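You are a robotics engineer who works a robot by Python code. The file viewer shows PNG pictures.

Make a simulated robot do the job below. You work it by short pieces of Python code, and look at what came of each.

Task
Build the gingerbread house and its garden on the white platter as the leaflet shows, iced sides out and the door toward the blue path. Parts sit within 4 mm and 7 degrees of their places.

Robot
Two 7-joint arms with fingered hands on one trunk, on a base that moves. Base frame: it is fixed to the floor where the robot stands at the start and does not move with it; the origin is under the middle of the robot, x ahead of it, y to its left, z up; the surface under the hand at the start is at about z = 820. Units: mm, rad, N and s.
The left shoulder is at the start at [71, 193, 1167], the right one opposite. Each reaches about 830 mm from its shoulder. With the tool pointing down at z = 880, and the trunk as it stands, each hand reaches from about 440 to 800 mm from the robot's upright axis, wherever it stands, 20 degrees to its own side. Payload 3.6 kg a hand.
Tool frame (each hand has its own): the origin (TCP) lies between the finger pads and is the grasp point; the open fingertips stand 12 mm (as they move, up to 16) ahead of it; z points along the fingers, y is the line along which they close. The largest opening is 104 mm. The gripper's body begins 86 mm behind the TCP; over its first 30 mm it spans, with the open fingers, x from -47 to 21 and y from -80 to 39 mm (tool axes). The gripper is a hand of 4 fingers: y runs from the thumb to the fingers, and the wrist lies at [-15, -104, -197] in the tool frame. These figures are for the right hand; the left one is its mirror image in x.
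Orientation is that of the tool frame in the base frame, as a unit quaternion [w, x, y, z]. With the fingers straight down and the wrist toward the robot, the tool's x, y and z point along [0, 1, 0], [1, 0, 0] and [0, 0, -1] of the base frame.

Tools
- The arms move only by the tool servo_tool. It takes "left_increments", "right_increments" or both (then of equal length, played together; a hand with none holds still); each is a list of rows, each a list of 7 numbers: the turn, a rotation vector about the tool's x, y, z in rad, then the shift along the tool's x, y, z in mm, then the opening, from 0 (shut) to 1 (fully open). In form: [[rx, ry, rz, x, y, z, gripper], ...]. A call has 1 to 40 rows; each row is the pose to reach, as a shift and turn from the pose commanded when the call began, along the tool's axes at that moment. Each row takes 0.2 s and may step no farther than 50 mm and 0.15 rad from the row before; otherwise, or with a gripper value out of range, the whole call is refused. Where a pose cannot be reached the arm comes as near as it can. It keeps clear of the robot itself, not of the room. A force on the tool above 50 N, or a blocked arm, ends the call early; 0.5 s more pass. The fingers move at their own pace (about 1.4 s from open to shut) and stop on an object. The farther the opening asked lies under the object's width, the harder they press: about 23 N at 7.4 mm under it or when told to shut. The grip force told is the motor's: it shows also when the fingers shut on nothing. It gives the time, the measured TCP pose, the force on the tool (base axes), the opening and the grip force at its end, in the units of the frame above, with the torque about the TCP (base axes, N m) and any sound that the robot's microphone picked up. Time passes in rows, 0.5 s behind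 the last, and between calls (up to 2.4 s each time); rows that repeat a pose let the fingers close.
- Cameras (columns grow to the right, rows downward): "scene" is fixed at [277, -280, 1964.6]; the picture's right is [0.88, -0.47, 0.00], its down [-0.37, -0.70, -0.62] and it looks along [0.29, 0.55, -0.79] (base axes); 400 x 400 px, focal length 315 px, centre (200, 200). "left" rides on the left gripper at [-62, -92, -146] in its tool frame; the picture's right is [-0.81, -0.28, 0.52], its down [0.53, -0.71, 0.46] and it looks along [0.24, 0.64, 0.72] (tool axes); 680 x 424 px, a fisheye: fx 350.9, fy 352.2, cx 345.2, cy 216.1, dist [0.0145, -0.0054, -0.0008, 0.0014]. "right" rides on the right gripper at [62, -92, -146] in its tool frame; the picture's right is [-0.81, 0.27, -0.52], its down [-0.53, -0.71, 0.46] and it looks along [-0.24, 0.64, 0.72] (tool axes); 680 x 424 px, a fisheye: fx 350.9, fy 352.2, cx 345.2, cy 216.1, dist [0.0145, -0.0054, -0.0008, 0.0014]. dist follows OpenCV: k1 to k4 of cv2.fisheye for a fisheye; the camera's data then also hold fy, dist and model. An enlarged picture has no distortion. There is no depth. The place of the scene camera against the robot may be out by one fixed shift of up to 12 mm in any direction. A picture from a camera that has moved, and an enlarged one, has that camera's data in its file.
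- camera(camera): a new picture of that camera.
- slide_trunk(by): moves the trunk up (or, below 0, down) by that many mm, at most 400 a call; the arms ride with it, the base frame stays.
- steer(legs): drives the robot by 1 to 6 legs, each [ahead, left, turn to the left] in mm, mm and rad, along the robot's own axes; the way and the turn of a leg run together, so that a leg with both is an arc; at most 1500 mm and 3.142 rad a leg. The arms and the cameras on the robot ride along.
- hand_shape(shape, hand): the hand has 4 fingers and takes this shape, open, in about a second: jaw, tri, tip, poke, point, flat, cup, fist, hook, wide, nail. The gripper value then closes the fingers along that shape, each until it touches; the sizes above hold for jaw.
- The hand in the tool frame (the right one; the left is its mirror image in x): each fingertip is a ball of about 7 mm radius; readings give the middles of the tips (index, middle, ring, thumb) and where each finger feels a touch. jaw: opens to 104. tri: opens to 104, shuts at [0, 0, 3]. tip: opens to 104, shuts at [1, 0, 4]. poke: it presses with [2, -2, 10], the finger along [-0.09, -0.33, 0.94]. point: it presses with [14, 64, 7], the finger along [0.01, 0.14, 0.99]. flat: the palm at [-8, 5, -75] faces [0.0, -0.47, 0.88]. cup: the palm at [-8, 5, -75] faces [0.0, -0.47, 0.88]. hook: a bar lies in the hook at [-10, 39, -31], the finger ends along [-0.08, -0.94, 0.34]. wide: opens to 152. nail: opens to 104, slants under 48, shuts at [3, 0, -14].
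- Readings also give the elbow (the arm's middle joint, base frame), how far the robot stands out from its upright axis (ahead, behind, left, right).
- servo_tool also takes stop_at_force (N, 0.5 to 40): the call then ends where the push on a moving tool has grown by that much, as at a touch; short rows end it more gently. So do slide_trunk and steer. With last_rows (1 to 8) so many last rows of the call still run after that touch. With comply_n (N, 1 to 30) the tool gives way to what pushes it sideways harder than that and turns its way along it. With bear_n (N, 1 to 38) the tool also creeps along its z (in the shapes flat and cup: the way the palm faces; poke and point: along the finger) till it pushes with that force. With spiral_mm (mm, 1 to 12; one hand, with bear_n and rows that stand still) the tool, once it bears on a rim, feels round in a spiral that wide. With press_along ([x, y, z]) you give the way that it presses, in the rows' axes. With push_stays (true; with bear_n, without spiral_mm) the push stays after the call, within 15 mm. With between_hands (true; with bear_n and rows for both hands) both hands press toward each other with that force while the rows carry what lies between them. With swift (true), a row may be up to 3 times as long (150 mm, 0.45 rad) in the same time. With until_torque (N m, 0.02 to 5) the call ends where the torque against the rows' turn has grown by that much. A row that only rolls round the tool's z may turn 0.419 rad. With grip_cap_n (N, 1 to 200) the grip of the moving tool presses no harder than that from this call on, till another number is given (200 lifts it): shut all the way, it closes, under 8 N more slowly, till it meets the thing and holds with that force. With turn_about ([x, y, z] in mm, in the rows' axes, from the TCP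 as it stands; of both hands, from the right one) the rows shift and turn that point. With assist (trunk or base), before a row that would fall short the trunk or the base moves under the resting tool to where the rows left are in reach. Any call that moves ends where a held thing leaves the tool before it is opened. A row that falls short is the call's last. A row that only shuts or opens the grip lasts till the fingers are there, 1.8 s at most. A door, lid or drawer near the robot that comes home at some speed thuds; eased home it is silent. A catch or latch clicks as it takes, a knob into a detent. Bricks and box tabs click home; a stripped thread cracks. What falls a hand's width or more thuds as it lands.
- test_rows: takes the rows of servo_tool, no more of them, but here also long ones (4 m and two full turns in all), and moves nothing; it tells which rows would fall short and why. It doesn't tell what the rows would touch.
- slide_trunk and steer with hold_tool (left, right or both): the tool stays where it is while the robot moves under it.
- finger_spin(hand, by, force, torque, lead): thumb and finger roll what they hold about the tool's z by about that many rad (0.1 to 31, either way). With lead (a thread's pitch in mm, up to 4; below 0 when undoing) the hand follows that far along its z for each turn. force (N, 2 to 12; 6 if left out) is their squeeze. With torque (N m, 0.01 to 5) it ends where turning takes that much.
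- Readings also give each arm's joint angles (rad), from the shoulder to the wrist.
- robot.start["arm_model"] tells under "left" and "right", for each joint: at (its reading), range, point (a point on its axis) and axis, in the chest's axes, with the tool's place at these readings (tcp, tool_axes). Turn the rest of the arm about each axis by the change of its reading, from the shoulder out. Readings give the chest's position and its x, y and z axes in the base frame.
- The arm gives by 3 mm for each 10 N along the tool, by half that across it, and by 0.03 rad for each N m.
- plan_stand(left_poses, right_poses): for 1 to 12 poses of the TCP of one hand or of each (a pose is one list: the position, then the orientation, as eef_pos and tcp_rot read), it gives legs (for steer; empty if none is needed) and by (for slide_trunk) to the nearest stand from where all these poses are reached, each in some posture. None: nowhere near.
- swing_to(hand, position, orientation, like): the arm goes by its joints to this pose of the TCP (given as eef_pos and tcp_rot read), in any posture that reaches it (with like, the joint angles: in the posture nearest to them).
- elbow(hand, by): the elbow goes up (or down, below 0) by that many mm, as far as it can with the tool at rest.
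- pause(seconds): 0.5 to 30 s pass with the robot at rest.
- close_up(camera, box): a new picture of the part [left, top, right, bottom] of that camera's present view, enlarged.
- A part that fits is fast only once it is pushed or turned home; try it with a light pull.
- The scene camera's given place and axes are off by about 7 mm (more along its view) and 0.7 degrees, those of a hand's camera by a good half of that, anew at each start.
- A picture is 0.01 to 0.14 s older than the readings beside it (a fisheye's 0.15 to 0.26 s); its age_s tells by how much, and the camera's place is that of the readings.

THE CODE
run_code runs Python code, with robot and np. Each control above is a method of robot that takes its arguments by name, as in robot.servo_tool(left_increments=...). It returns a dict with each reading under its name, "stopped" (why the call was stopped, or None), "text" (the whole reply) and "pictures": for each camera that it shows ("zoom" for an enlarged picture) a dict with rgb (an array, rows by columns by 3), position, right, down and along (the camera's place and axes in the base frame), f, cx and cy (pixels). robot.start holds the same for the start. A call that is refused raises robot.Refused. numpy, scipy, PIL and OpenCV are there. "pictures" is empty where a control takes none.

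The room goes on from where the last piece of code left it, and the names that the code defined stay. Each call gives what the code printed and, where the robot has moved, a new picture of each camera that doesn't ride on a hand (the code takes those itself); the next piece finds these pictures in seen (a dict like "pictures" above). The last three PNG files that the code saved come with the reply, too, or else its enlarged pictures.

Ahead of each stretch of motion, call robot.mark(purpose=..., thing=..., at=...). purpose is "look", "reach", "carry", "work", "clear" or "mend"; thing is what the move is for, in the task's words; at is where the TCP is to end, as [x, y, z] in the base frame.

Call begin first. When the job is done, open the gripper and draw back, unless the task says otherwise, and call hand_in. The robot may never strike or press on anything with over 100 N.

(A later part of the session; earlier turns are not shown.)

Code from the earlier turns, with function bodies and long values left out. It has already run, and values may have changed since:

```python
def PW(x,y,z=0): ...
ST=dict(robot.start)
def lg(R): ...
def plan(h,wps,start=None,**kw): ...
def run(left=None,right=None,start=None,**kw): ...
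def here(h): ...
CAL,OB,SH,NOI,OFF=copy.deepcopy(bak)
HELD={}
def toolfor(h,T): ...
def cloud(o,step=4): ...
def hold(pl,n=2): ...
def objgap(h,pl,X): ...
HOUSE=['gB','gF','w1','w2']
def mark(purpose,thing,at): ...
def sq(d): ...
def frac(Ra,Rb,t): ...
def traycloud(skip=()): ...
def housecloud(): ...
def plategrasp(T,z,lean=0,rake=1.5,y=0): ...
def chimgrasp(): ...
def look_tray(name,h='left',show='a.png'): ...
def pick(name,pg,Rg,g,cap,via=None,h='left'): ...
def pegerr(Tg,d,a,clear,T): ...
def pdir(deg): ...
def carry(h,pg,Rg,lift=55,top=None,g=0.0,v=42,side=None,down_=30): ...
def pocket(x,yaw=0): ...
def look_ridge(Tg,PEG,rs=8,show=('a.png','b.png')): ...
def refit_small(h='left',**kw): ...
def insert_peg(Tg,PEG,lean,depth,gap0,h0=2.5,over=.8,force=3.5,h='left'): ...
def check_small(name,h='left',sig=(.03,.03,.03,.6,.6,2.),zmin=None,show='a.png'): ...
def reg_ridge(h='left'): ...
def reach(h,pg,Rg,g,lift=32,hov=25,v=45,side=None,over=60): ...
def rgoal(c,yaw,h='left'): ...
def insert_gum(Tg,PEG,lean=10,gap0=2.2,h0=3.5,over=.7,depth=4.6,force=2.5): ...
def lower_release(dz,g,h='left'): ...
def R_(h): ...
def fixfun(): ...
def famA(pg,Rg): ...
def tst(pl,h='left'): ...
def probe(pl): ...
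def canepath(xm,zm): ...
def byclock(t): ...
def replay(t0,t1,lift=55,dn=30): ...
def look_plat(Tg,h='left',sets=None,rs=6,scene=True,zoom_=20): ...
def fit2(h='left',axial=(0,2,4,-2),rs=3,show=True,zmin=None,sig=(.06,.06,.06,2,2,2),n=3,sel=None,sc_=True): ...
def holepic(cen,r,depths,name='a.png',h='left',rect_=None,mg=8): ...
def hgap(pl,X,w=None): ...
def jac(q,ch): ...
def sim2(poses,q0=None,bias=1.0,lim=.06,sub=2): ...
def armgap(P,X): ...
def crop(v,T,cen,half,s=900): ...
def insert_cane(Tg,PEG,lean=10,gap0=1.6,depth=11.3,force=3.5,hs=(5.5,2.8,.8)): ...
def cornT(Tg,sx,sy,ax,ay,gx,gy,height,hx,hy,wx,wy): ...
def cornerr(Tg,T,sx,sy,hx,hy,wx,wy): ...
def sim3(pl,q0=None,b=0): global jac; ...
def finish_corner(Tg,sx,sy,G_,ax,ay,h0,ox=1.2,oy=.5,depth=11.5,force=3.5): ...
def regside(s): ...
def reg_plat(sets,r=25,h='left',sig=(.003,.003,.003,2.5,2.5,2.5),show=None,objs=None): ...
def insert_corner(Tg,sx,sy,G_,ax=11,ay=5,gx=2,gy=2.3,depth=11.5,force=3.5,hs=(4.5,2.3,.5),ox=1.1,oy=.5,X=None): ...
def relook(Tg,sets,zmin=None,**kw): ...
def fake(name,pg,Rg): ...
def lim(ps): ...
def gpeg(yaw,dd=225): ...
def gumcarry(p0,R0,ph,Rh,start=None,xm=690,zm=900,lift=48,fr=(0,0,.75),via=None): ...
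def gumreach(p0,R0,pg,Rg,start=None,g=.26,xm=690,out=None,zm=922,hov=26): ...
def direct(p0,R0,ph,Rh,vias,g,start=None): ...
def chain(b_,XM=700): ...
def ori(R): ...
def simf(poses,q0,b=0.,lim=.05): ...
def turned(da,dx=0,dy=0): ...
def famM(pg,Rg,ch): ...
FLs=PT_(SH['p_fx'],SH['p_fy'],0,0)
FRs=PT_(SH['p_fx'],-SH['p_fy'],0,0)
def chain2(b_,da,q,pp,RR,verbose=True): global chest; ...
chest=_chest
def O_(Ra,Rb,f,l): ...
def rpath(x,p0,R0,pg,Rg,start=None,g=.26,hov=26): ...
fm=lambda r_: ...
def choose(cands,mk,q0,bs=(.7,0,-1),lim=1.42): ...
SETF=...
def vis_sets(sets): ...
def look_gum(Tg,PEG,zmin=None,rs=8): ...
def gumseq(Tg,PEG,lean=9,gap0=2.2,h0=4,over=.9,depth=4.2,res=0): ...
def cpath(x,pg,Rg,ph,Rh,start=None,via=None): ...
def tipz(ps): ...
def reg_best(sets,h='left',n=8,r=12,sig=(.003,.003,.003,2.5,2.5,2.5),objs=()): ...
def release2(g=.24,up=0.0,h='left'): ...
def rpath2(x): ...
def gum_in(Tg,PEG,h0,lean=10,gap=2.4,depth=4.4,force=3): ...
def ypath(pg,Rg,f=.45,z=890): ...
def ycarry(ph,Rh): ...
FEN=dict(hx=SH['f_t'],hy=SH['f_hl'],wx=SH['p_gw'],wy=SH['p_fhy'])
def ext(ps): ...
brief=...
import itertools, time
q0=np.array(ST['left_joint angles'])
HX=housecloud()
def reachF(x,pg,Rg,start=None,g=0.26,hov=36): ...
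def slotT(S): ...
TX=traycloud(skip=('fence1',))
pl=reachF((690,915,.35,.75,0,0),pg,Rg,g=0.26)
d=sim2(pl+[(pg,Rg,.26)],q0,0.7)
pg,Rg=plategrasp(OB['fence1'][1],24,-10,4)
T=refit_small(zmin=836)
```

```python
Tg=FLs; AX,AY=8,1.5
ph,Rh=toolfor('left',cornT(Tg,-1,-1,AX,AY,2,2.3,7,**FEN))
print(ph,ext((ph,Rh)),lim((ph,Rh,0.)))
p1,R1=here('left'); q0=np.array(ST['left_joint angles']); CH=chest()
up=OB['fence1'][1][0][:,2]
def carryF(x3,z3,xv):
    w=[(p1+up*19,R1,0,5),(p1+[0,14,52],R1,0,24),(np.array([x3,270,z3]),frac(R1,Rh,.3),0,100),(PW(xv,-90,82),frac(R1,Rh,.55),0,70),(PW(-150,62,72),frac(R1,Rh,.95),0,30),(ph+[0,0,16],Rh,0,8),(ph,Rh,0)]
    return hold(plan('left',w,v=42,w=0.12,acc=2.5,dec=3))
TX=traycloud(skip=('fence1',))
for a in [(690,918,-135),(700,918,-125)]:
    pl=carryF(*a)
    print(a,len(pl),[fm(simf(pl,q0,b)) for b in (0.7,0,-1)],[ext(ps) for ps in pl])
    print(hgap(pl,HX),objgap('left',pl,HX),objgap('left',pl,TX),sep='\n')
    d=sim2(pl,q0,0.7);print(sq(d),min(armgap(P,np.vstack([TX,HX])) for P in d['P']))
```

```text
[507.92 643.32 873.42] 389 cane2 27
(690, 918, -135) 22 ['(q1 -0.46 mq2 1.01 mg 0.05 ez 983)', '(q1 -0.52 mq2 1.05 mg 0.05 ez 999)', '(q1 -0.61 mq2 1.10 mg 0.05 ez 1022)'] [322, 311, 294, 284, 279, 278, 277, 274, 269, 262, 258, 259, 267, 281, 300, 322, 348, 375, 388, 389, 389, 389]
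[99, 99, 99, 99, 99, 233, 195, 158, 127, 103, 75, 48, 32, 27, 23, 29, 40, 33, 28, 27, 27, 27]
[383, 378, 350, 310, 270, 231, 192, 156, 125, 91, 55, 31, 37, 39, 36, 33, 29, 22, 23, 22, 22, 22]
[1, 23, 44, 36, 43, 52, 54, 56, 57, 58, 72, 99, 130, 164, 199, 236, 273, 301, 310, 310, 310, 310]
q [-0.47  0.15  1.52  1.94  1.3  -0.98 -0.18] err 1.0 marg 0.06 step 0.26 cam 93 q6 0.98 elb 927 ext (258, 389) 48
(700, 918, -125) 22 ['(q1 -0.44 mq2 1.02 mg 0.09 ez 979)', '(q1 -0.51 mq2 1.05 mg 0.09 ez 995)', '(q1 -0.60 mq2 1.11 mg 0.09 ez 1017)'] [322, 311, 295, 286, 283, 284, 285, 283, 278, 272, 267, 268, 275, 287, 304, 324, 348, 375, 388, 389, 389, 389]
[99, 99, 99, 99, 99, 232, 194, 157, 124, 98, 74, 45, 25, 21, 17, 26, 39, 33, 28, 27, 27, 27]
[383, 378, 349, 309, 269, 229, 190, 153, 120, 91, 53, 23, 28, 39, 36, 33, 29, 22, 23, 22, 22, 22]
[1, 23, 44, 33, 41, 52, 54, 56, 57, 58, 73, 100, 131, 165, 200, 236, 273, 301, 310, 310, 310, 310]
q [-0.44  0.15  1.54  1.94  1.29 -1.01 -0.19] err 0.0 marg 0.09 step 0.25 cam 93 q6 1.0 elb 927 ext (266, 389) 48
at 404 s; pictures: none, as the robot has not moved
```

```python
pl=carryF(700,921,-126)
t_=tst(pl); print(t_)
assert 'every row' in t_
mark('carry','fence',toolfor('left',slotT(Tg))[0])
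run(pl)
print(SETF)
T=relook(Tg,vis_sets(SETF),zmin=838,axial=(0,),rs=3,n=4)
cornerr(Tg,T,-1,-1,**FEN)
```

```text
every row is in reach
t 408.2 rows 22 stopped: None left_mean force: [-0.26, 0.79, -0.06] | left_touch: [[-8.0, 2.8, 4.7], [9.1, 2.0, 5.1], -, [0.1, -4.8, 2.5]] | right_mean force: [0.24, 0.27, 0.25] | left joints allow a turn about the tool's z of: [2.967, -2.793]
left pos [507.36 642.91 869.43] F [-0.5, 0.6, -0.8] T [-0.03, 0.04, 0.01] w 2.3 gf 11.5 q [-0.51  0.15  1.49  1.94  1.32 -0.94 -0.17] elb [114.1, 492.7, 996.8]
   off target [-0.56 -0.41 -3.99] [-0.14  0.24  0.06]
[[array([536.19, 488.57, 837.42]), array([499.88, 602.95, 837.42]), array([631.51, 518.83, 837.42]), array([595.19, 633.21, 837.42])], [array([566.45, 393.26, 837.42]), array([530.14, 507.64, 837.42]), array([657.  , 422.01, 837.42]), array([620.69, 536.38, 837.42])], [array([505.93, 583.89, 837.42]), array([469.62, 698.26, 837.42]), array([596.48, 612.63, 837.42]), array([560.17, 727.01, 837.42])]]
register left n 573 inl 0.98 hand is off its reading by [-0.67 -1.43 -0.77] [-0.08  0.   -0.12]
    [(172.1, [1.1, 0.3, -0.6]), (150.8, [-0.9, -0.1, -1.0]), (150.5, [-1.0, -0.0, -1.0]), (149.5, [-1.0, -0.0, -1.0])]
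fit held fence1 n 285 of 303 med 0.49 inl 0.75 rot [-0.15 -0.12 -0.2 ] t [ 0.06 -0.   -0.06] sd [0.32 0.2  0.31] [0.19 0.12 0.23]
    pinch point in tool [ 0.62 -0.57  4.36] axis [-0.16  0.05 -0.99]
ERR pos [ 0.63 -0.06  3.11] rot [ 1.07 -9.04  1.29]
   low corner: gx 2.14 gy 0.95 height 1.84 | ax 9.0 ay 1.1 yaw 1.3 | centre off [ 0.63 -0.06  3.11]
at 408 s; pictures: scene, a.png
```

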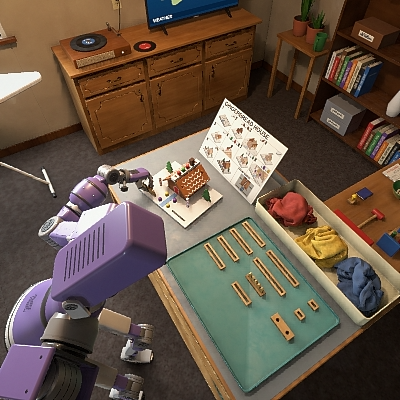

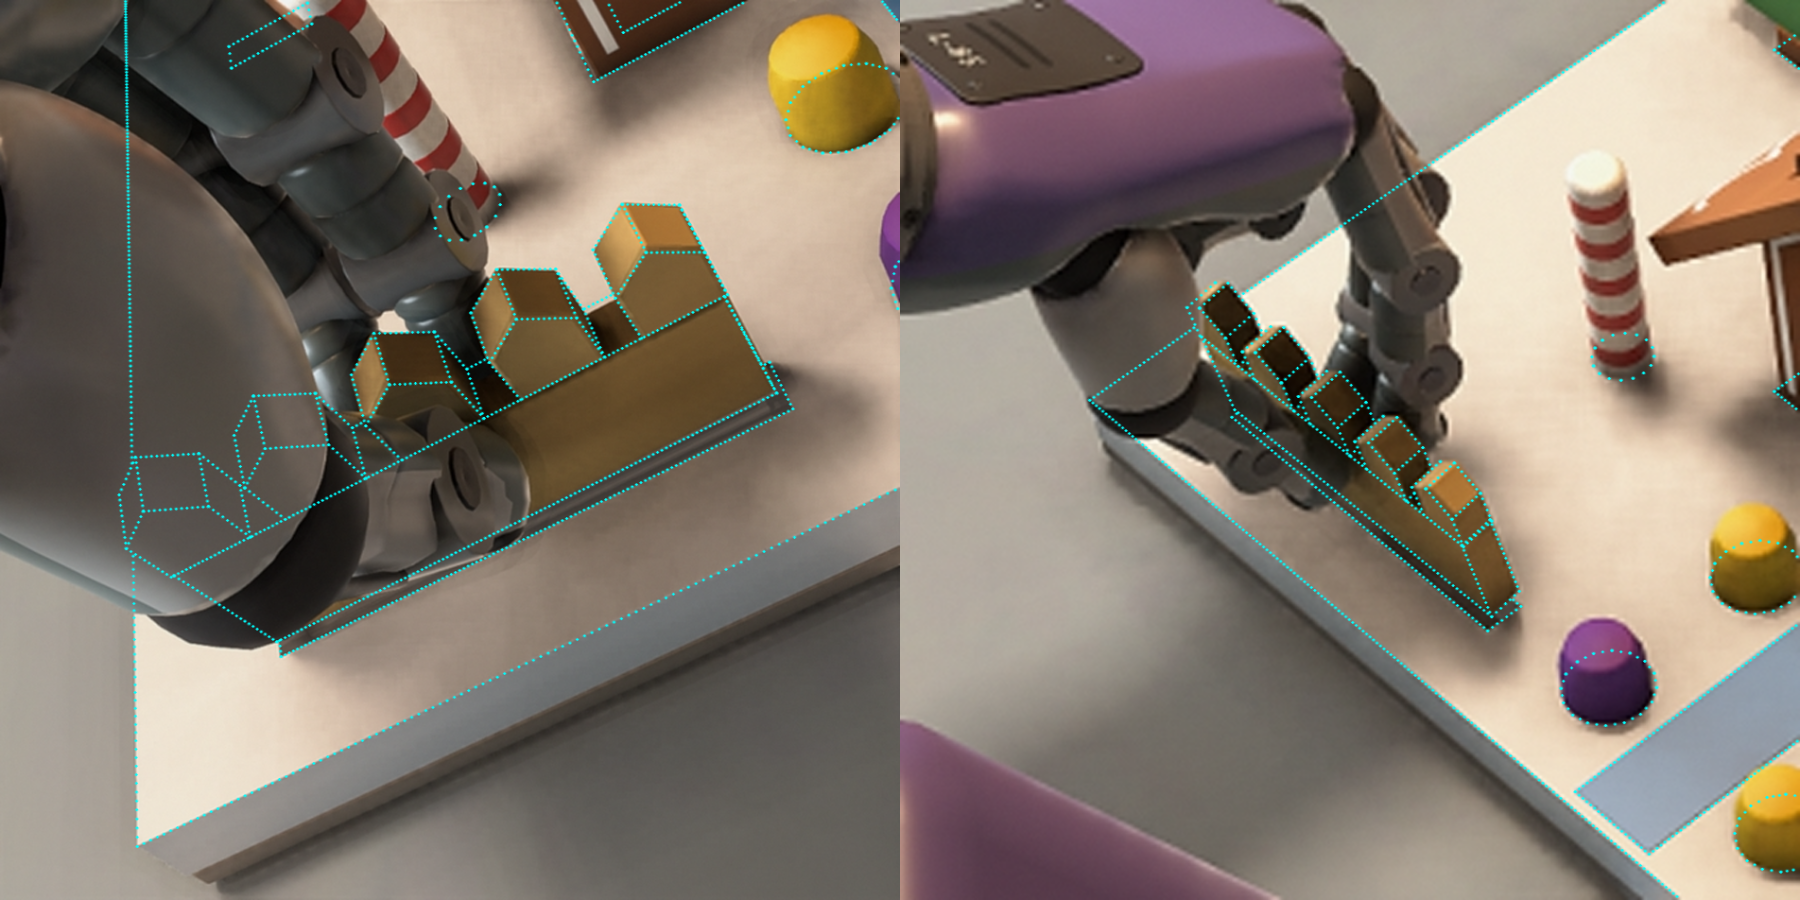

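```python
r=insert_corner(Tg,-1,-1,FEN,ax=AX,ay=AY,gx=2,gy=1.6,depth=11.5,force=3.5,hs=(1.8,0.6),ox=1.0,oy=0.4)
robot.pause(seconds=0.5) if False else None
T=relook(Tg,vis_sets(SETF),zmin=838,axial=(0,),rs=3,n=4)
cornerr(Tg,T,-1,-1,**FEN)
```

```text
gaps [25, 24, 24, 25, 27, 26, 23, 20, 17, 14, 14, 14, 14] q [-0.56  0.26  1.45  1.84  1.34 -1.04 -0.11] err 0.0 marg 0.56 step 0.03 cam 93 q6 0.95 elb 997 ext (390, 410)
t 411.2 rows 13 stopped: None left_touch: [[-8.5, 3.0, 3.4], [8.9, 2.0, 4.5], -, [0.7, -6.1, 3.1]] | left joints allow a turn about the tool's z of: [2.793, -2.793]
left pos [511.73 643.28 856.06] F [-1.1, 0.4, -0.2] T [0.01, 0.04, -0.01] w 1.8 gf 11.0 q [-0.56  0.26  1.45  1.84  1.34 -1.03 -0.11] elb [132.8, 518.6, 1011.7]
   off target [1.72 0.09 1.71] [-0.03 -0.15  0.09]
register left n 536 inl 0.97 hand is off its reading by [-1.14  0.44  0.2 ] [ 0.04  0.08 -0.07]
    [(140.6, [-0.4, 0.2, -0.1]), (140.3, [-0.4, 0.2, -0.1]), (139.9, [-0.5, 0.1, -0.1]), (139.4, [-0.4, 0.2, -0.1])]
fit held fence1 n 240 of 259 med 0.54 inl 0.69 rot [ 0.19 -0.04  0.09] t [-0.02  0.03  0.04] sd [0.43 0.52 0.34] [0.2  0.12 0.28]
    pinch point in tool [ 0.81 -1.03  4.36] axis [-0.16  0.05 -0.99]
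ERR pos [ 0.22  0.63 -9.64] rot [ 0.26 -0.3   0.2 ]
   low corner: gx 0.89 gy 1.69 height -9.84 | ax 0.3 ay 0.3 yaw 0.2 | centre off [ 0.22  0.63 -9.64]
at 411 s; pictures: scene, a.png
```

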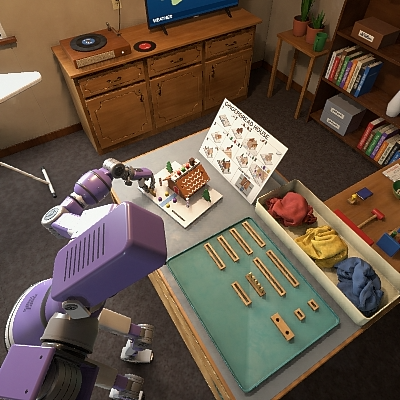

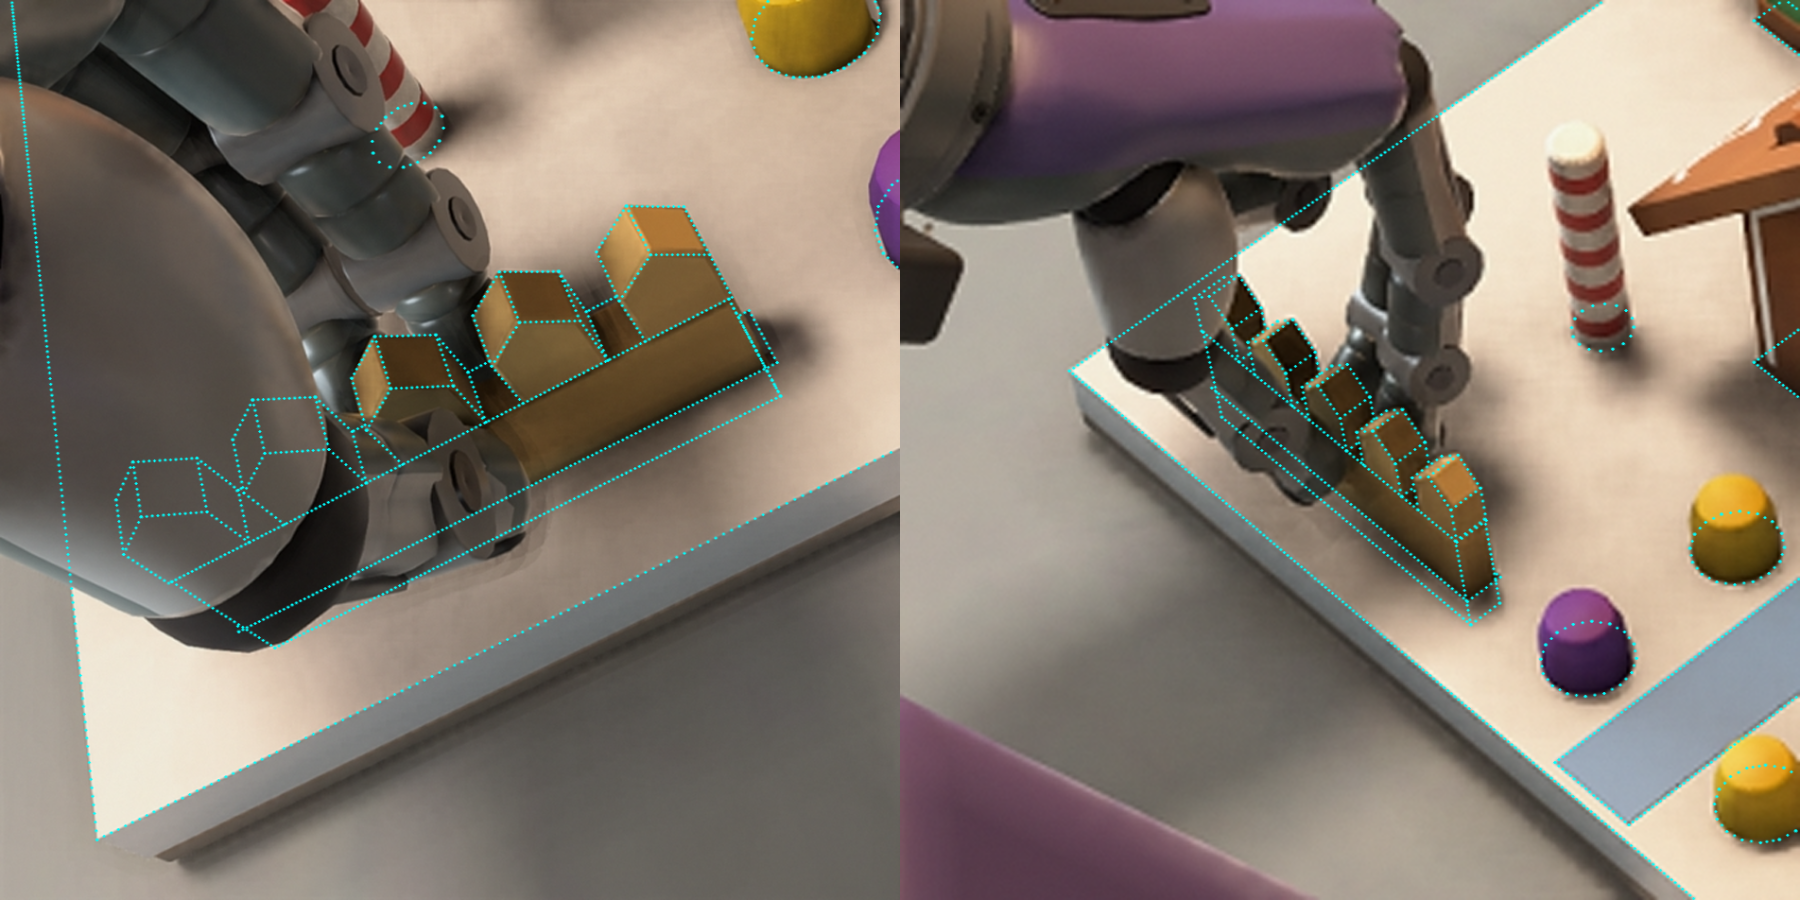

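```python
lower_release(2.2,0.2)
OB['fence1']=('fence',slotT(Tg)); HOUSE.append('fence1'); HX=housecloud()
mark('clear','fence',here('left')[0]+[0,0,40])
brief('left')
check_small('fence1',zmin=838.5)
```

```text
t 413.2 None w 20.0 touch None F [-0.3, 0.2, -0.7] []
left pos [511.77 644.59 854.94] F [-0.3, 0.2, -0.7] T [0.0, -0.04, 0.0] w 20.0 gf 0.1 q [-0.56  0.26  1.45  1.84  1.34 -1.03 -0.11] elb [133.9, 516.9, 1012.1]
fit fence1 n 267 of 293 med 0.96 inl 0.51 rot [-1.38  0.94  0.13] t [-0.31  0.06  1.21] sd [0.38 0.47 0.31] [0.29 0.24 0.3 ]
   fence1 off its place by [-0.28  0.15  1.21] tilt 1.7
at 413 s; pictures: scene, a.png
```

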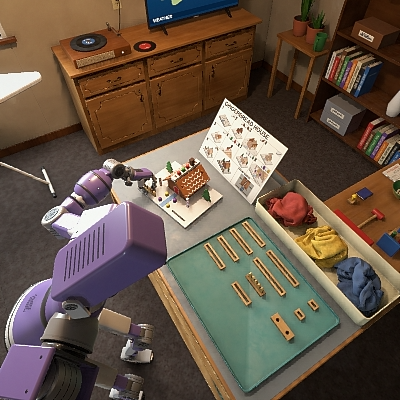

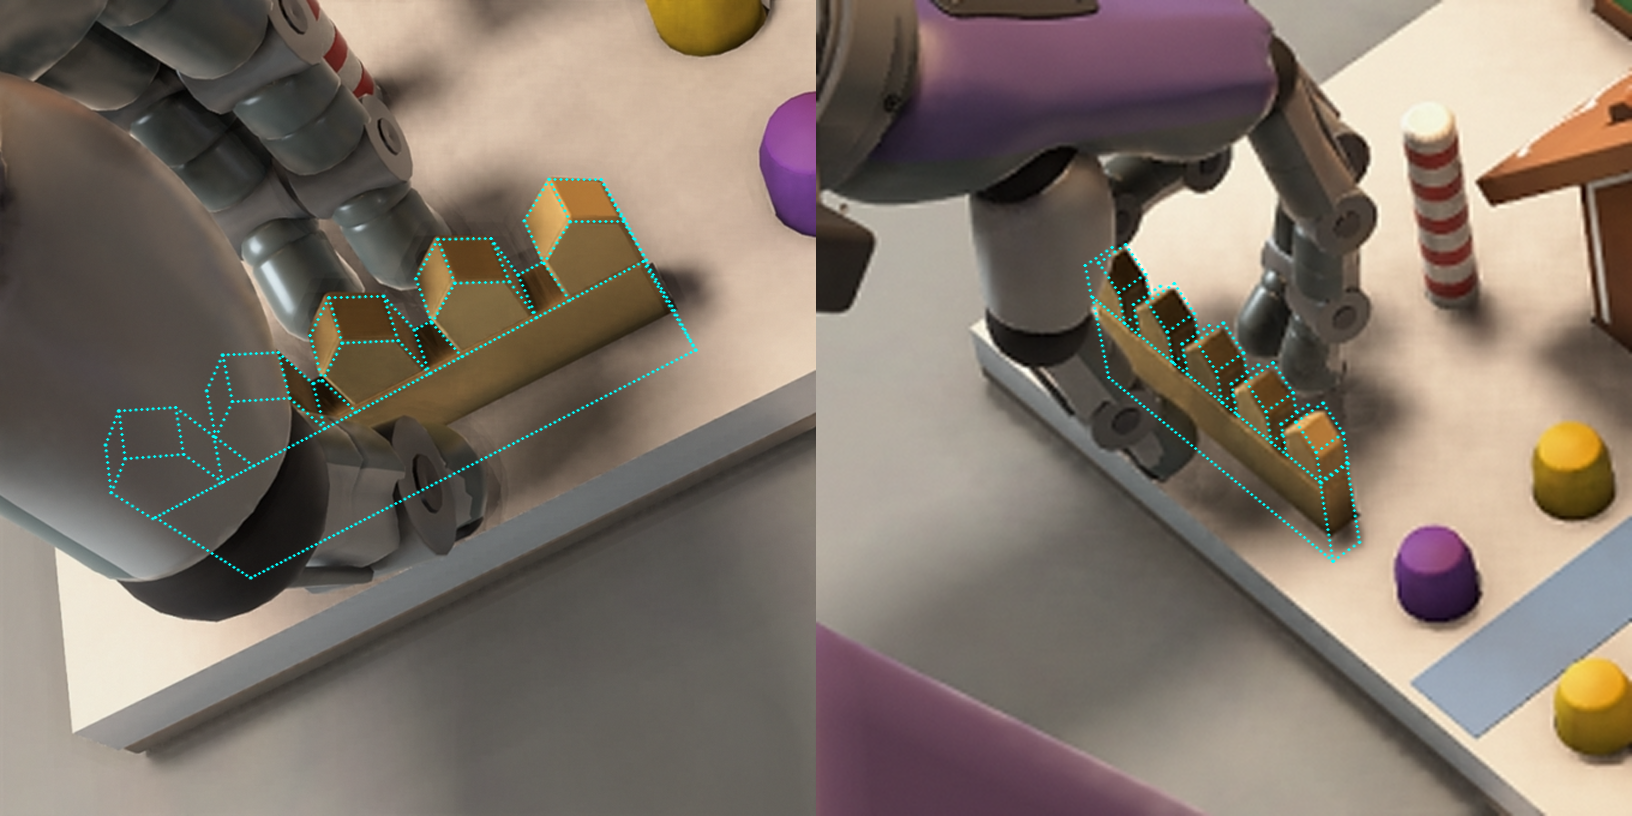

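```python
reg_plat(vis_sets(SETF))
check_small('fence1',zmin=838.5)
p0,R0=here('left'); q0=np.array(ST['left_joint angles']); CH=chest()
def reachF2(pg,Rg,x3=700,z3=918,xv=-126,g=0.26,hov=37):
    w=[(p0+[0,0,34],R0,0.2,8),(PW(-146,62,70),frac(R0,Rg,.05),0.22,26),(PW(xv,-90,78),frac(R0,Rg,.45),g,70),(np.array([x3,270,z3]),frac(R0,Rg,.7),g,100),(pg+[0,45,68],Rg,g,50),(pg+[0,0,hov],Rg,g)]
    return hold(plan('left',w,v=45,w=0.12,acc=2,dec=3))
TX=traycloud(skip=('fence2',))
for L in (-14,-17):
    pg,Rg=plategrasp(OB['fence2'][1],24,L,3)
    pl=reachF2(pg,Rg)
    print('L',L,len(pl),[fm(simf(pl+[(pg,Rg,.26)],q0,b)) for b in (0.7,0,-1)],min(ext(ps) for ps in pl))
    print(hgap(pl,HX),hgap(pl+[(pg,Rg,.26),(pg,Rg,0)],TX),sep='\n')
    d=sim2(pl+[(pg,Rg,.26)],q0,0.7);print(sq(d),min(armgap(P,np.vstack([TX,HX])) for P in d['P']))
    fake('fence2',pg,Rg)
    for ax_ in (5,8):
      for sx_ in (-1,1):
        for sy_ in (-1,1):
            ps=toolfor('left',cornT(FRs,sx_,sy_,ax_,1.5,2,2.3,7,**FEN)); ps2=toolfor('left',cornT(FRs,sx_,sy_,ax_,1.5,0,0,-1.6,**FEN))
            print('    ',ax_,sx_,sy_,ext(ps),lim(ps+(0,)),lim(ps2+(0,)))
    HELD.pop('left')
```

```text
register left n 498 inl 0.98 hand is off its reading by [-1.23 -1.05 -1.31] [-0.18  0.    0.01]
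fit fence1 n 269 of 291 med 0.47 inl 0.81 rot [ 0.17 -0.5   0.07] t [ 0.16  0.4  -0.08] sd [0.35 0.44 0.27] [0.28 0.22 0.25]
   fence1 off its place by [ 0.27  0.33 -0.08] tilt 0.5
L -14 20 ['(q1 -0.64 mq2 2.38 mg 0.15 ez 1233)', '(q1 -0.66 mq2 2.36 mg 0.15 ez 1227)', '(q1 -0.66 mq2 2.35 mg 0.15 ez 1226)'] 284
[5, 18, 21, 9, 8, 17, 29, 62, 88, 114, 149, 189, 230, 99, 99, 99, 99, 99, 99, 99]
[99, 99, 99, 255, 217, 180, 145, 114, 89, 75, 74, 74, 74, 75, 72, 58, 47, 43, 43, 43, 8, 4]
q [-0.66  2.36  0.58  2.02  0.65 -1.02  2.46] err 0.0 marg 0.15 step 0.4 cam 93 q6 1.02 elb 1009 ext (283, 407) 146
     5 -1 -1 274 cane1 23 cane1 22
     5 -1 1 280 cane1 23 cane1 22
     5 1 -1 293 cane1 14 cane1 9
     5 1 1 298 cane1 14 cane1 8
     8 -1 -1 269 cane1 26 cane1 25
     8 -1 1 275 cane1 26 cane1 26
     8 1 -1 302 cane1 10 cane1 6
     8 1 1 306 cane1 10 cane1 5
L -17 20 ['(q1 0.89 mq2 1.51 mg 0.16 ez 948)', '(q1 -0.66 mq2 2.33 mg 0.16 ez 1224)', '(q1 -0.67 mq2 2.32 mg 0.16 ez 1222)'] 286
[5, 18, 21, 9, 7, 17, 29, 60, 87, 113, 147, 187, 226, 99, 99, 99, 99, 99, 99, 99]
[99, 99, 99, 255, 217, 180, 145, 114, 90, 75, 74, 74, 74, 75, 72, 57, 46, 42, 42, 42, 8, 4]
q [-0.66  2.33  0.57  2.04  0.58 -0.99  2.52] err 0.0 marg 0.16 step 0.49 cam 93 q6 0.98 elb 1006 ext (286, 407) 146
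     5 -1 -1 280 cane1 23 cane1 22
     5 -1 1 287 cane1 23 cane1 22
     5 1 -1 299 cane1 13 cane1 9
     5 1 1 304 cane1 13 cane1 8
     8 -1 -1 276 cane1 26 cane1 25
     8 -1 1 283 cane1 26 cane1 25
     8 1 -1 307 cane1 10 cane1 5
     8 1 1 312 cane1 10 cane1 4
at 413 s; pictures: a.png
```

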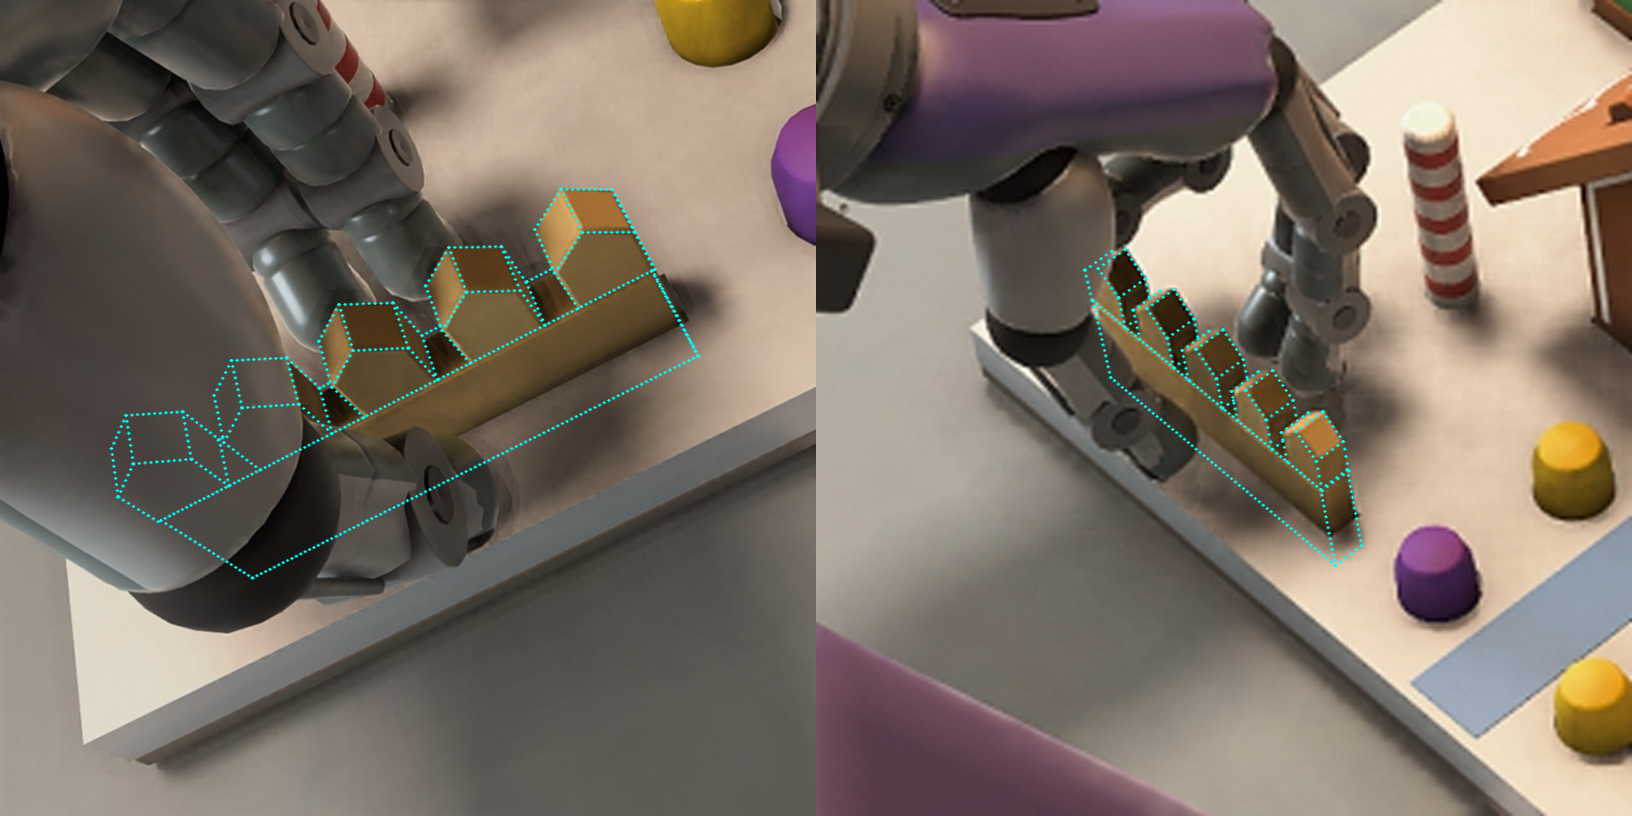

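```python
pg,Rg=plategrasp(OB['fence2'][1],24,-15,3)
def reachF2(x,g=0.24,hov=37):
    xv,zv,x3,z3,f4,f3,l4,l3=x
    w=[(p0+[0,0,34],R0,0.2,8),(PW(-150,62,68),frac(R0,Rg,.05),0.2,26),(PW(xv,-100,zv),O_(R0,Rg,f4,l4),0.2,50),(np.array([x3,270,z3]),O_(R0,Rg,f3,l3),g,100),(pg+[0,55,58],Rg,g,50),(pg+[0,0,hov],Rg,g)]
    return hold(plan('left',w,v=45,w=0.12,acc=2,dec=3))
out_=[]
t0_=time.time()
for x in itertools.product((-138,-148),(58,72),(660,700),(895,910),(.1,.45),(.6,.9),(0,),(0,)):
    pl=reachF2(x)
    rs=[simf(pl+[(pg,Rg,.26)],q0,b) for b in (0.7,0,-1)]
    e=min(ext(ps) for ps in pl)
    out_.append((max(r_[1] for r_ in rs),min(r_[2] for r_ in rs),e,min(hgap(pl[2:10],HX)),x))
out_.sort()
for o_ in out_[:30]: print(np.round(o_[:2],2),o_[2:])
print(time.time()-t0_)
```

```text
[1.16 0.06] (259, 22, (-148, 58, 660, 895, 0.1, 0.9, 0, 0))
[1.17 0.08] (265, 21, (-148, 58, 660, 895, 0.45, 0.9, 0, 0))
[1.17 0.05] (256, 22, (-148, 58, 660, 895, 0.1, 0.6, 0, 0))
[1.18 0.07] (261, 21, (-148, 58, 660, 895, 0.45, 0.6, 0, 0))
[1.19 0.08] (265, 15, (-138, 58, 660, 895, 0.1, 0.9, 0, 0))
[1.19 0.1 ] (270, 14, (-138, 58, 660, 895, 0.45, 0.9, 0, 0))
[1.2  0.07] (261, 15, (-138, 58, 660, 895, 0.1, 0.6, 0, 0))
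[1.21 0.08] (265, 14, (-138, 58, 660, 895, 0.45, 0.6, 0, 0))
[1.24 0.09] (267, 22, (-148, 58, 700, 895, 0.1, 0.9, 0, 0))
[1.25 0.13] (277, 21, (-148, 58, 700, 895, 0.45, 0.9, 0, 0))
[1.25 0.08] (265, 22, (-148, 58, 700, 895, 0.1, 0.6, 0, 0))
[1.26 0.05] (257, 22, (-148, 72, 660, 895, 0.1, 0.9, 0, 0))
[1.26 0.08] (264, 21, (-148, 72, 660, 895, 0.45, 0.9, 0, 0))
[1.27 0.11] (274, 21, (-148, 58, 700, 895, 0.45, 0.6, 0, 0))
[1.27 0.12] (274, 15, (-138, 58, 700, 895, 0.1, 0.9, 0, 0))
[1.27 0.05] (258, 22, (-148, 58, 660, 910, 0.1, 0.9, 0, 0))
[1.28 0.15] (283, 14, (-138, 58, 700, 895, 0.45, 0.9, 0, 0))
[1.28 0.07] (263, 21, (-148, 58, 660, 910, 0.45, 0.9, 0, 0))
[1.28 0.11] (273, 15, (-138, 58, 700, 895, 0.1, 0.6, 0, 0))
[1.29 0.07] (263, 16, (-138, 72, 660, 895, 0.1, 0.9, 0, 0))
[1.29 0.09] (268, 15, (-138, 72, 660, 895, 0.45, 0.9, 0, 0))
[1.29 0.04] (254, 22, (-148, 72, 660, 895, 0.1, 0.6, 0, 0))
[1.29 0.07] (263, 15, (-138, 58, 660, 910, 0.1, 0.9, 0, 0))
[1.3  0.04] (255, 22, (-148, 58, 660, 910, 0.1, 0.6, 0, 0))
[1.3  0.14] (280, 14, (-138, 58, 700, 895, 0.45, 0.6, 0, 0))
[1.3  0.06] (259, 21, (-148, 72, 660, 895, 0.45, 0.6, 0, 0))
[1.31 0.09] (267, 14, (-138, 58, 660, 910, 0.45, 0.9, 0, 0))
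[1.31 0.06] (259, 21, (-148, 58, 660, 910, 0.45, 0.6, 0, 0))
[1.33 0.06] (260, 16, (-138, 72, 660, 895, 0.1, 0.6, 0, 0))
[1.33 0.06] (259, 15, (-138, 58, 660, 910, 0.1, 0.6, 0, 0))
56.95554852485657
at 413 s; pictures: none, as the robot has not moved
```

```python
pl=reachF2((-147,60,695,897,.45,.9,0,0))
hg=hgap(pl,HX); tg=hgap(pl,np.vstack([TX,cloud(OB['fence2'],2.5)]))
d=sim2(pl+[(pg,Rg,.24)],q0,0.7); ag=min(armgap(P,np.vstack([TX,HX])) for P in d['P'])
print(hg,tg,sq(d),ag,[fm(simf(pl+[(pg,Rg,.26)],q0,b)) for b in (0.7,0,-1)],sep='\n')
t_=tst(pl); print(t_)
assert 'every row' in t_ and min(hg[1:])>=12 and min(tg)>=12 and ag>30
mark('reach','fence',pg)
run(pl)
look_tray('fence2')
print(OB['fence2'])
```

```text
[5, 17, 26, 21, 20, 24, 29, 48, 84, 108, 140, 179, 218, 99, 99, 99, 99, 99, 99, 99]
[99, 99, 99, 250, 208, 168, 131, 99, 72, 56, 54, 56, 58, 62, 39, 24, 18, 17, 17, 17]
q [ 0.91  0.72 -0.48  2.03  0.24 -1.56  1.38] err 0.0 marg 0.12 step 0.29 cam 93 q6 1.05 elb 944 ext (275, 407)
72
['(q1 0.91 mq2 1.09 mg 0.12 ez 944)', '(q1 0.94 mq2 1.16 mg 0.12 ez 955)', '(q1 0.99 mq2 1.27 mg 0.12 ez 971)']
every row is in reach
t 417.3 rows 20 stopped: None left_mean force: [-0.07, 0.02, 0.22] | right_mean force: [-0.04, -0.11, 0.13] | left joints allow a turn about the tool's z of: [4.189, -0.524]
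left pos [687.39  45.9  889.74] F [0.0, 0.0, -0.2] T [-0.01, -0.01, -0.02] w 24.0 gf 0.1 q [ 0.99  0.74 -0.47  2.07  0.3  -1.66  1.37] elb [498.1, 358.3, 955.8]
   off target [0.18 0.15 2.56] [0.26 0.1  0.  ]
register left n 131 inl 0.72 hand is off its reading by [ 0.16 -0.61  0.33] [ 0. -0. -0.]
fit fence2 (with ) n 134 of 140 med 0.60 inl 0.72 rot [-0.   -0.   -0.01] t [ 0.01  0.01 -0.  ] sd [0.01 0.01 0.28] [0.12 0.06 0.01]
('fence', (array([[ 1.  , -0.06, -0.  ],
       [ 0.06,  1.  ,  0.  ],
       [ 0.  , -0.  ,  1.  ]]), array([687.47,  44.87, 822.8 ])))
at 417 s; pictures: scene, a.png
```

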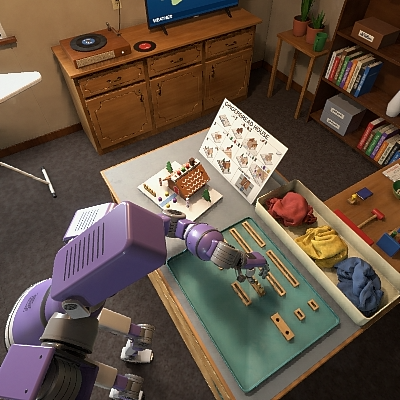

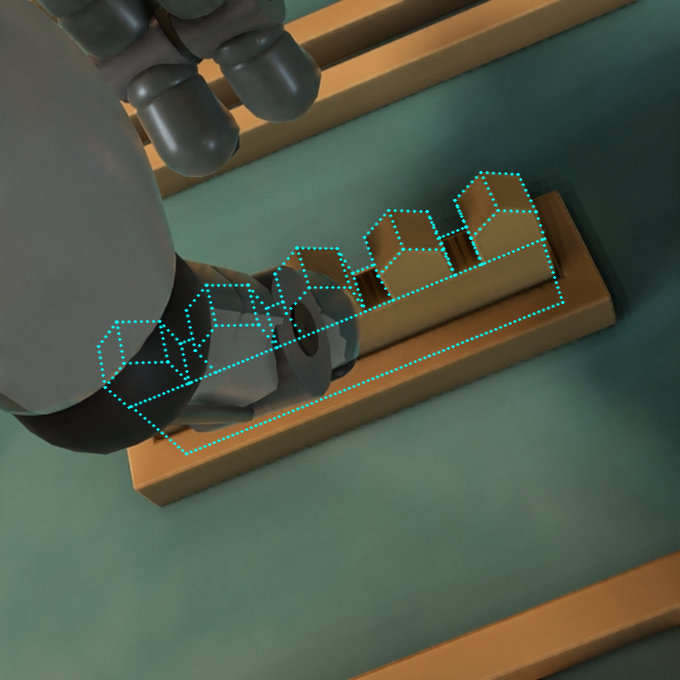

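```python
pg,Rg=plategrasp(OB['fence2'][1],24.5,-15,3)
pick('fence2',pg,Rg,0.24,11)
T=refit_small(zmin=836)
print(T, np.degrees(lg(T[0]@OB['fence2'][1][0].T)))
```

```text
t 418.9 rows 6 stopped: None left joints allow a turn about the tool's z of: [4.189, -0.698]
left pos [688.37  45.18 849.57] F [0.6, 0.1, 0.1] T [-0.01, -0.03, 0.01] w 24.0 gf 0.1 q [ 0.91  0.75 -0.5   2.03  0.25 -1.54  1.41] elb [483.3, 369.5, 950.0]
   off target [ 1.14 -0.58 -1.1 ] [-0.44 -0.25  0.08]
closed t 420.2 touch [[-8.8, 4.0, 4.8], [9.1, 10.2, 11.6], None, [0.1, -4.3, 4.5]] w 3.0 gf 10.7 F [0.8, 0.5, 2.0]
fit held fence2 n 150 of 160 med 0.46 inl 0.74 rot [-0.49 -0.51 -0.4 ] t [-0.01 -0.1   0.14] sd [0.5  0.63 0.46] [0.35 0.13 0.46]
   axis in tool [-0.26  0.09 -0.96] pinch point off [ 0.03 -2.06 -1.8 ] turned by [ 2.39 -0.18  0.57] tilt 2.0
   pinch centre in tool [ 0.16 -2.1   2.19] touch y 2.3 -> shift along view 2.33
(array([[ 1.  , -0.04,  0.03],
       [ 0.04,  1.  ,  0.01],
       [-0.03, -0.01,  1.  ]]), array([686.89,  44.98, 821.7 ])) [-0.73  1.88 -1.07]
at 420 s; pictures: scene, a.png
```

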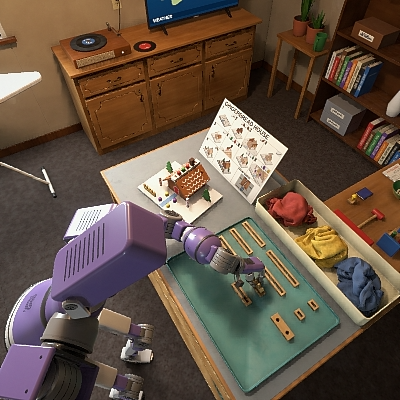

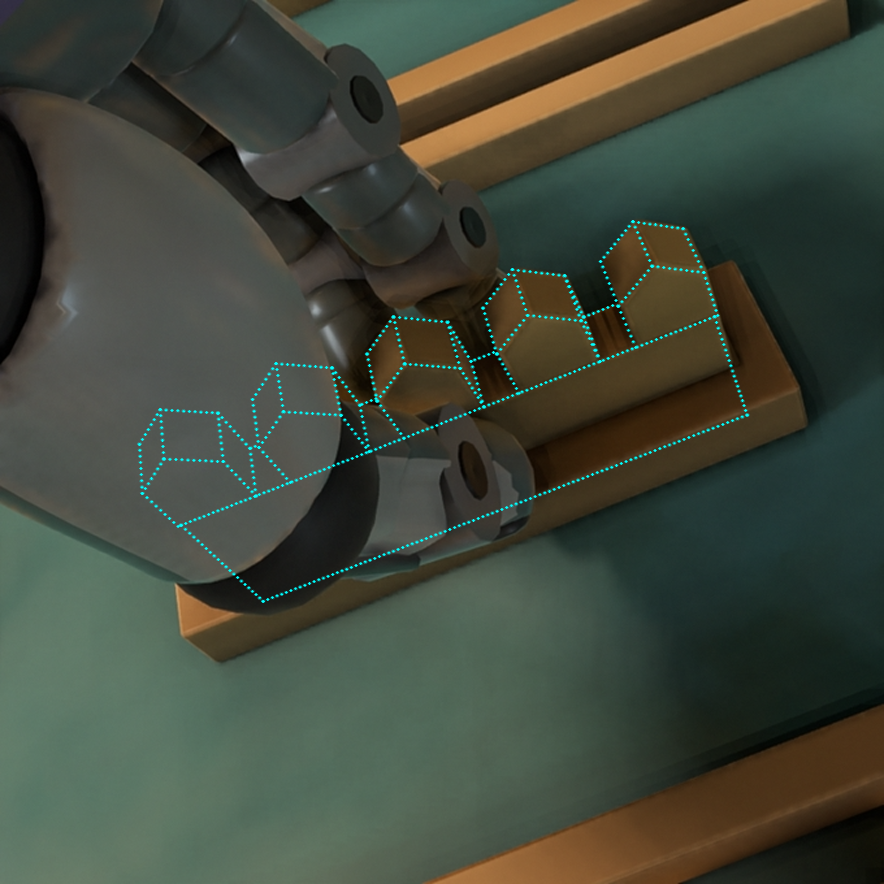

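```python
Tg=FRs; AX,AY=7,1.5
ph,Rh=toolfor('left',cornT(Tg,-1,-1,AX,AY,2,2.3,8,**FEN))
print(ph,ext((ph,Rh)),lim((ph,Rh,0.)))
p1,R1=here('left'); q0=np.array(ST['left_joint angles']); CH=chest()
up=OB['fence2'][1][0][:,2]
def carryF2(x3,z3):
    w=[(p1+up*20,R1,0,5),(p1+[0,14,50],R1,0,24),(np.array([x3,260,z3]),frac(R1,Rh,.5),0,100),(PW(-141,-122,68),frac(R1,Rh,.95),0,26),(ph+[0,0,14],Rh,0,8),(ph,Rh,0)]
    return hold(plan('left',w,v=42,w=0.12,acc=2.5,dec=3))
TX=traycloud(skip=('fence2',))
for a in [(680,908),(695,908)]:
    pl=carryF2(*a)
    print(a,len(pl),[fm(simf(pl,q0,b)) for b in (0.7,0,-1)],[ext(ps) for ps in pl])
    print(hgap(pl,HX),objgap('left',pl,HX),objgap('left',pl,TX),sep='\n')
    d=sim2(pl,q0,0.7);print(sq(d),min(armgap(P,np.vstack([TX,HX])) for P in d['P']))
```

```text
[565.84 461.68 875.01] 268 cane1 26
(680, 908) 17 ['(q1 -0.62 mq2 1.16 mg -0.01 ez 1018)', '(q1 -0.66 mq2 1.20 mg -0.01 ez 1030)', '(q1 -0.72 mq2 1.27 mg -0.01 ez 1047)'] [365, 355, 335, 317, 301, 288, 275, 263, 253, 245, 241, 244, 255, 265, 268, 268, 268]
[99, 99, 99, 99, 256, 216, 180, 147, 121, 88, 59, 41, 29, 28, 26, 26, 26]
[369, 365, 335, 295, 256, 218, 182, 151, 123, 86, 56, 45, 38, 22, 20, 20, 20]
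[3, 20, 39, 41, 43, 44, 44, 45, 45, 46, 65, 95, 119, 126, 125, 125, 125]
q [-0.87  0.38  1.06  2.42  0.53 -0.7   1.09] err 14.6 marg 0.06 step 0.3 cam 93 q6 0.7 elb 950 ext (258, 365) 78
(695, 908) 17 ['(q1 -0.61 mq2 1.16 mg 0.00 ez 1015)', '(q1 -0.65 mq2 1.20 mg 0.00 ez 1027)', '(q1 -0.71 mq2 1.27 mg 0.00 ez 1044)'] [365, 355, 336, 320, 308, 297, 285, 273, 261, 250, 244, 245, 255, 265, 268, 268, 268]
[99, 99, 99, 99, 251, 213, 176, 142, 116, 87, 58, 40, 29, 28, 26, 26, 26]
[369, 364, 334, 294, 253, 214, 177, 144, 121, 84, 54, 44, 38, 22, 20, 20, 20]
[3, 20, 39, 41, 43, 44, 44, 45, 45, 46, 66, 95, 118, 126, 125, 125, 125]
q [-0.84  0.37  1.06  2.42  0.55 -0.71  1.06] err 12.3 marg 0.06 step 0.3 cam 93 q6 0.71 elb 950 ext (258, 364) 78
at 420 s; pictures: none, as the robot has not moved
```

```python
Ru=toolfor('left',Tg)[1]
def carryF2(x3,z3,l3,l4,xv):
    w=[(p1+up*20,R1,0,5),(p1+[3,14,50],R1,0,24),(np.array([x3,265,z3]),O_(R1,Ru,.5,l3),0,90),(PW(xv,-135,66),O_(Ru,Rh,.3,l4),0,30),(ph+[0,0,13],frac(Ru,Rh,.9),0,8),(ph,Rh,0)]
    return hold(plan('left',w,v=42,w=0.12,acc=2.5,dec=3))
for a in [(710,908,-6,-6,-135),(720,908,-8,-8,-135),(725,908,-4,-5,-130)]:
    pl=carryF2(*a)
    print(a,len(pl),[fm(simf(pl,q0,b)) for b in (0.7,0,-1)],[ext(ps) for ps in pl])
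    print(hgap(pl,HX),objgap('left',pl,HX),objgap('left',pl,TX),sep='\n')
    d=sim2(pl,q0,0.7);print(sq(d),min(armgap(P,np.vstack([TX,HX])) for P in d['P']))
```

```text
(710, 908, -6, -6, -135) 17 ['(q1 -0.54 mq2 1.12 mg 0.07 ez 997)', '(q1 -0.58 mq2 1.16 mg 0.07 ez 1009)', '(q1 -0.65 mq2 1.22 mg 0.07 ez 1026)'] [365, 356, 340, 326, 318, 313, 306, 296, 285, 273, 266, 264, 263, 265, 268, 268, 268]
[99, 99, 99, 99, 241, 201, 164, 130, 102, 80, 49, 35, 26, 27, 26, 26, 26]
[369, 364, 333, 293, 252, 212, 173, 139, 115, 84, 54, 43, 39, 22, 20, 20, 20]
[3, 20, 39, 39, 40, 42, 42, 43, 46, 49, 66, 92, 115, 126, 125, 125, 125]
q [-0.54  0.22  1.13  2.42  0.72 -0.92  0.67] err 0.0 marg 0.07 step 0.3 cam 93 q6 0.92 elb 950 ext (262, 364) 78
(720, 908, -8, -8, -135) 18 ['(q1 -0.54 mq2 1.11 mg 0.08 ez 996)', '(q1 -0.59 mq2 1.15 mg 0.08 ez 1009)', '(q1 -0.65 mq2 1.22 mg 0.08 ez 1027)'] [365, 357, 342, 330, 323, 320, 316, 309, 298, 285, 275, 270, 267, 264, 265, 268, 268, 268]
[99, 99, 99, 99, 99, 210, 173, 140, 110, 90, 66, 40, 30, 26, 27, 26, 26, 26]
[369, 365, 337, 299, 261, 223, 186, 150, 122, 104, 71, 47, 44, 36, 22, 20, 20, 20]
[3, 19, 39, 39, 40, 42, 43, 41, 45, 49, 55, 73, 98, 118, 126, 125, 125, 125]
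q [-0.54  0.22  1.13  2.42  0.72 -0.92  0.67] err 0.0 marg 0.08 step 0.27 cam 93 q6 0.92 elb 950 ext (263, 365) 78
(725, 908, -4, -5, -130) 17 ['(q1 -0.52 mq2 1.14 mg 0.07 ez 991)', '(q1 -0.56 mq2 1.18 mg 0.07 ez 1003)', '(q1 -0.62 mq2 1.24 mg 0.07 ez 1020)'] [365, 356, 341, 331, 326, 323, 317, 307, 293, 279, 270, 266, 264, 265, 268, 268, 268]
[99, 99, 99, 99, 241, 202, 164, 128, 98, 82, 50, 33, 24, 27, 26, 26, 26]
[369, 364, 332, 291, 250, 209, 169, 133, 108, 84, 51, 38, 39, 22, 20, 20, 20]
[2, 21, 39, 40, 43, 45, 45, 44, 46, 49, 66, 92, 115, 126, 125, 125, 125]
q [-0.52  0.21  1.14  2.42  0.72 -0.94  0.65] err 0.0 marg 0.07 step 0.28 cam 93 q6 0.93 elb 950 ext (262, 364) 78
at 420 s; pictures: none, as the robot has not moved
```

```python
pl=carryF2(718,908,-7,-8,-132)
print([ext(ps) for ps in pl],min(hgap(pl,HX)),min(objgap('left',pl,HX)))
t_=tst(pl); print(t_)
assert 'every row' in t_
mark('carry','fence',toolfor('left',slotT(Tg))[0])
run(pl)
T=relook(Tg,vis_sets(SETF),zmin=838,axial=(0,),rs=3,n=4)
cornerr(Tg,T,-1,-1,**FEN)
```

```text
[365, 357, 342, 330, 322, 319, 315, 307, 297, 285, 276, 271, 269, 265, 265, 268, 268, 268] 25 20
every row is in reach
t 424.0 rows 18 stopped: None left_mean force: [-0.08, -0.05, -0.39] | left_touch: [[-9.5, 3.9, 3.5], [8.9, 5.7, 2.7], -, [0.5, -4.2, 3.9]] | right_mean force: [-0.43, 0.2, 0.06] | left joints allow a turn about the tool's z of: [0.524, -0.524]
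left pos [567.69 463.53 875.92] F [0.0, -0.1, -0.3] T [0.0, -0.03, 0.02] w 2.3 gf 10.6 q [-0.56  0.24  1.13  2.42  0.72 -0.92  0.69] elb [130.7, 510.5, 1001.1]
   off target [1.85 1.85 0.91] [ 0.26  0.34 -0.07]
register left n 263 inl 0.97 hand is off its reading by [-1.37 -1.11 -0.68] [-0.07 -0.03 -0.02]
    [(127.4, [-1.0, -0.3, 1.5]), (121.6, [-1.1, -0.3, 1.6]), (121.6, [-1.1, -0.3, 1.6]), (120.2, [-1.1, -0.2, 1.7])]
fit held fence2 n 277 of 299 med 0.77 inl 0.60 rot [-0.17  0.09 -0.69] t [0.21 0.05 0.06] sd [0.28 0.23 0.34] [0.2  0.1  0.25]
    pinch point in tool [0.65 0.1  2.53] axis [-0.24  0.15 -0.96]
ERR pos [ 1.01  1.47 11.32] rot [ 0.57 -2.95 -1.68]
   low corner: gx 0.40 gy 2.67 height 10.69 | ax 2.9 ay 0.6 yaw -1.7 | centre off [ 1.01  1.47 11.32]
at 424 s; pictures: scene, a.png
```

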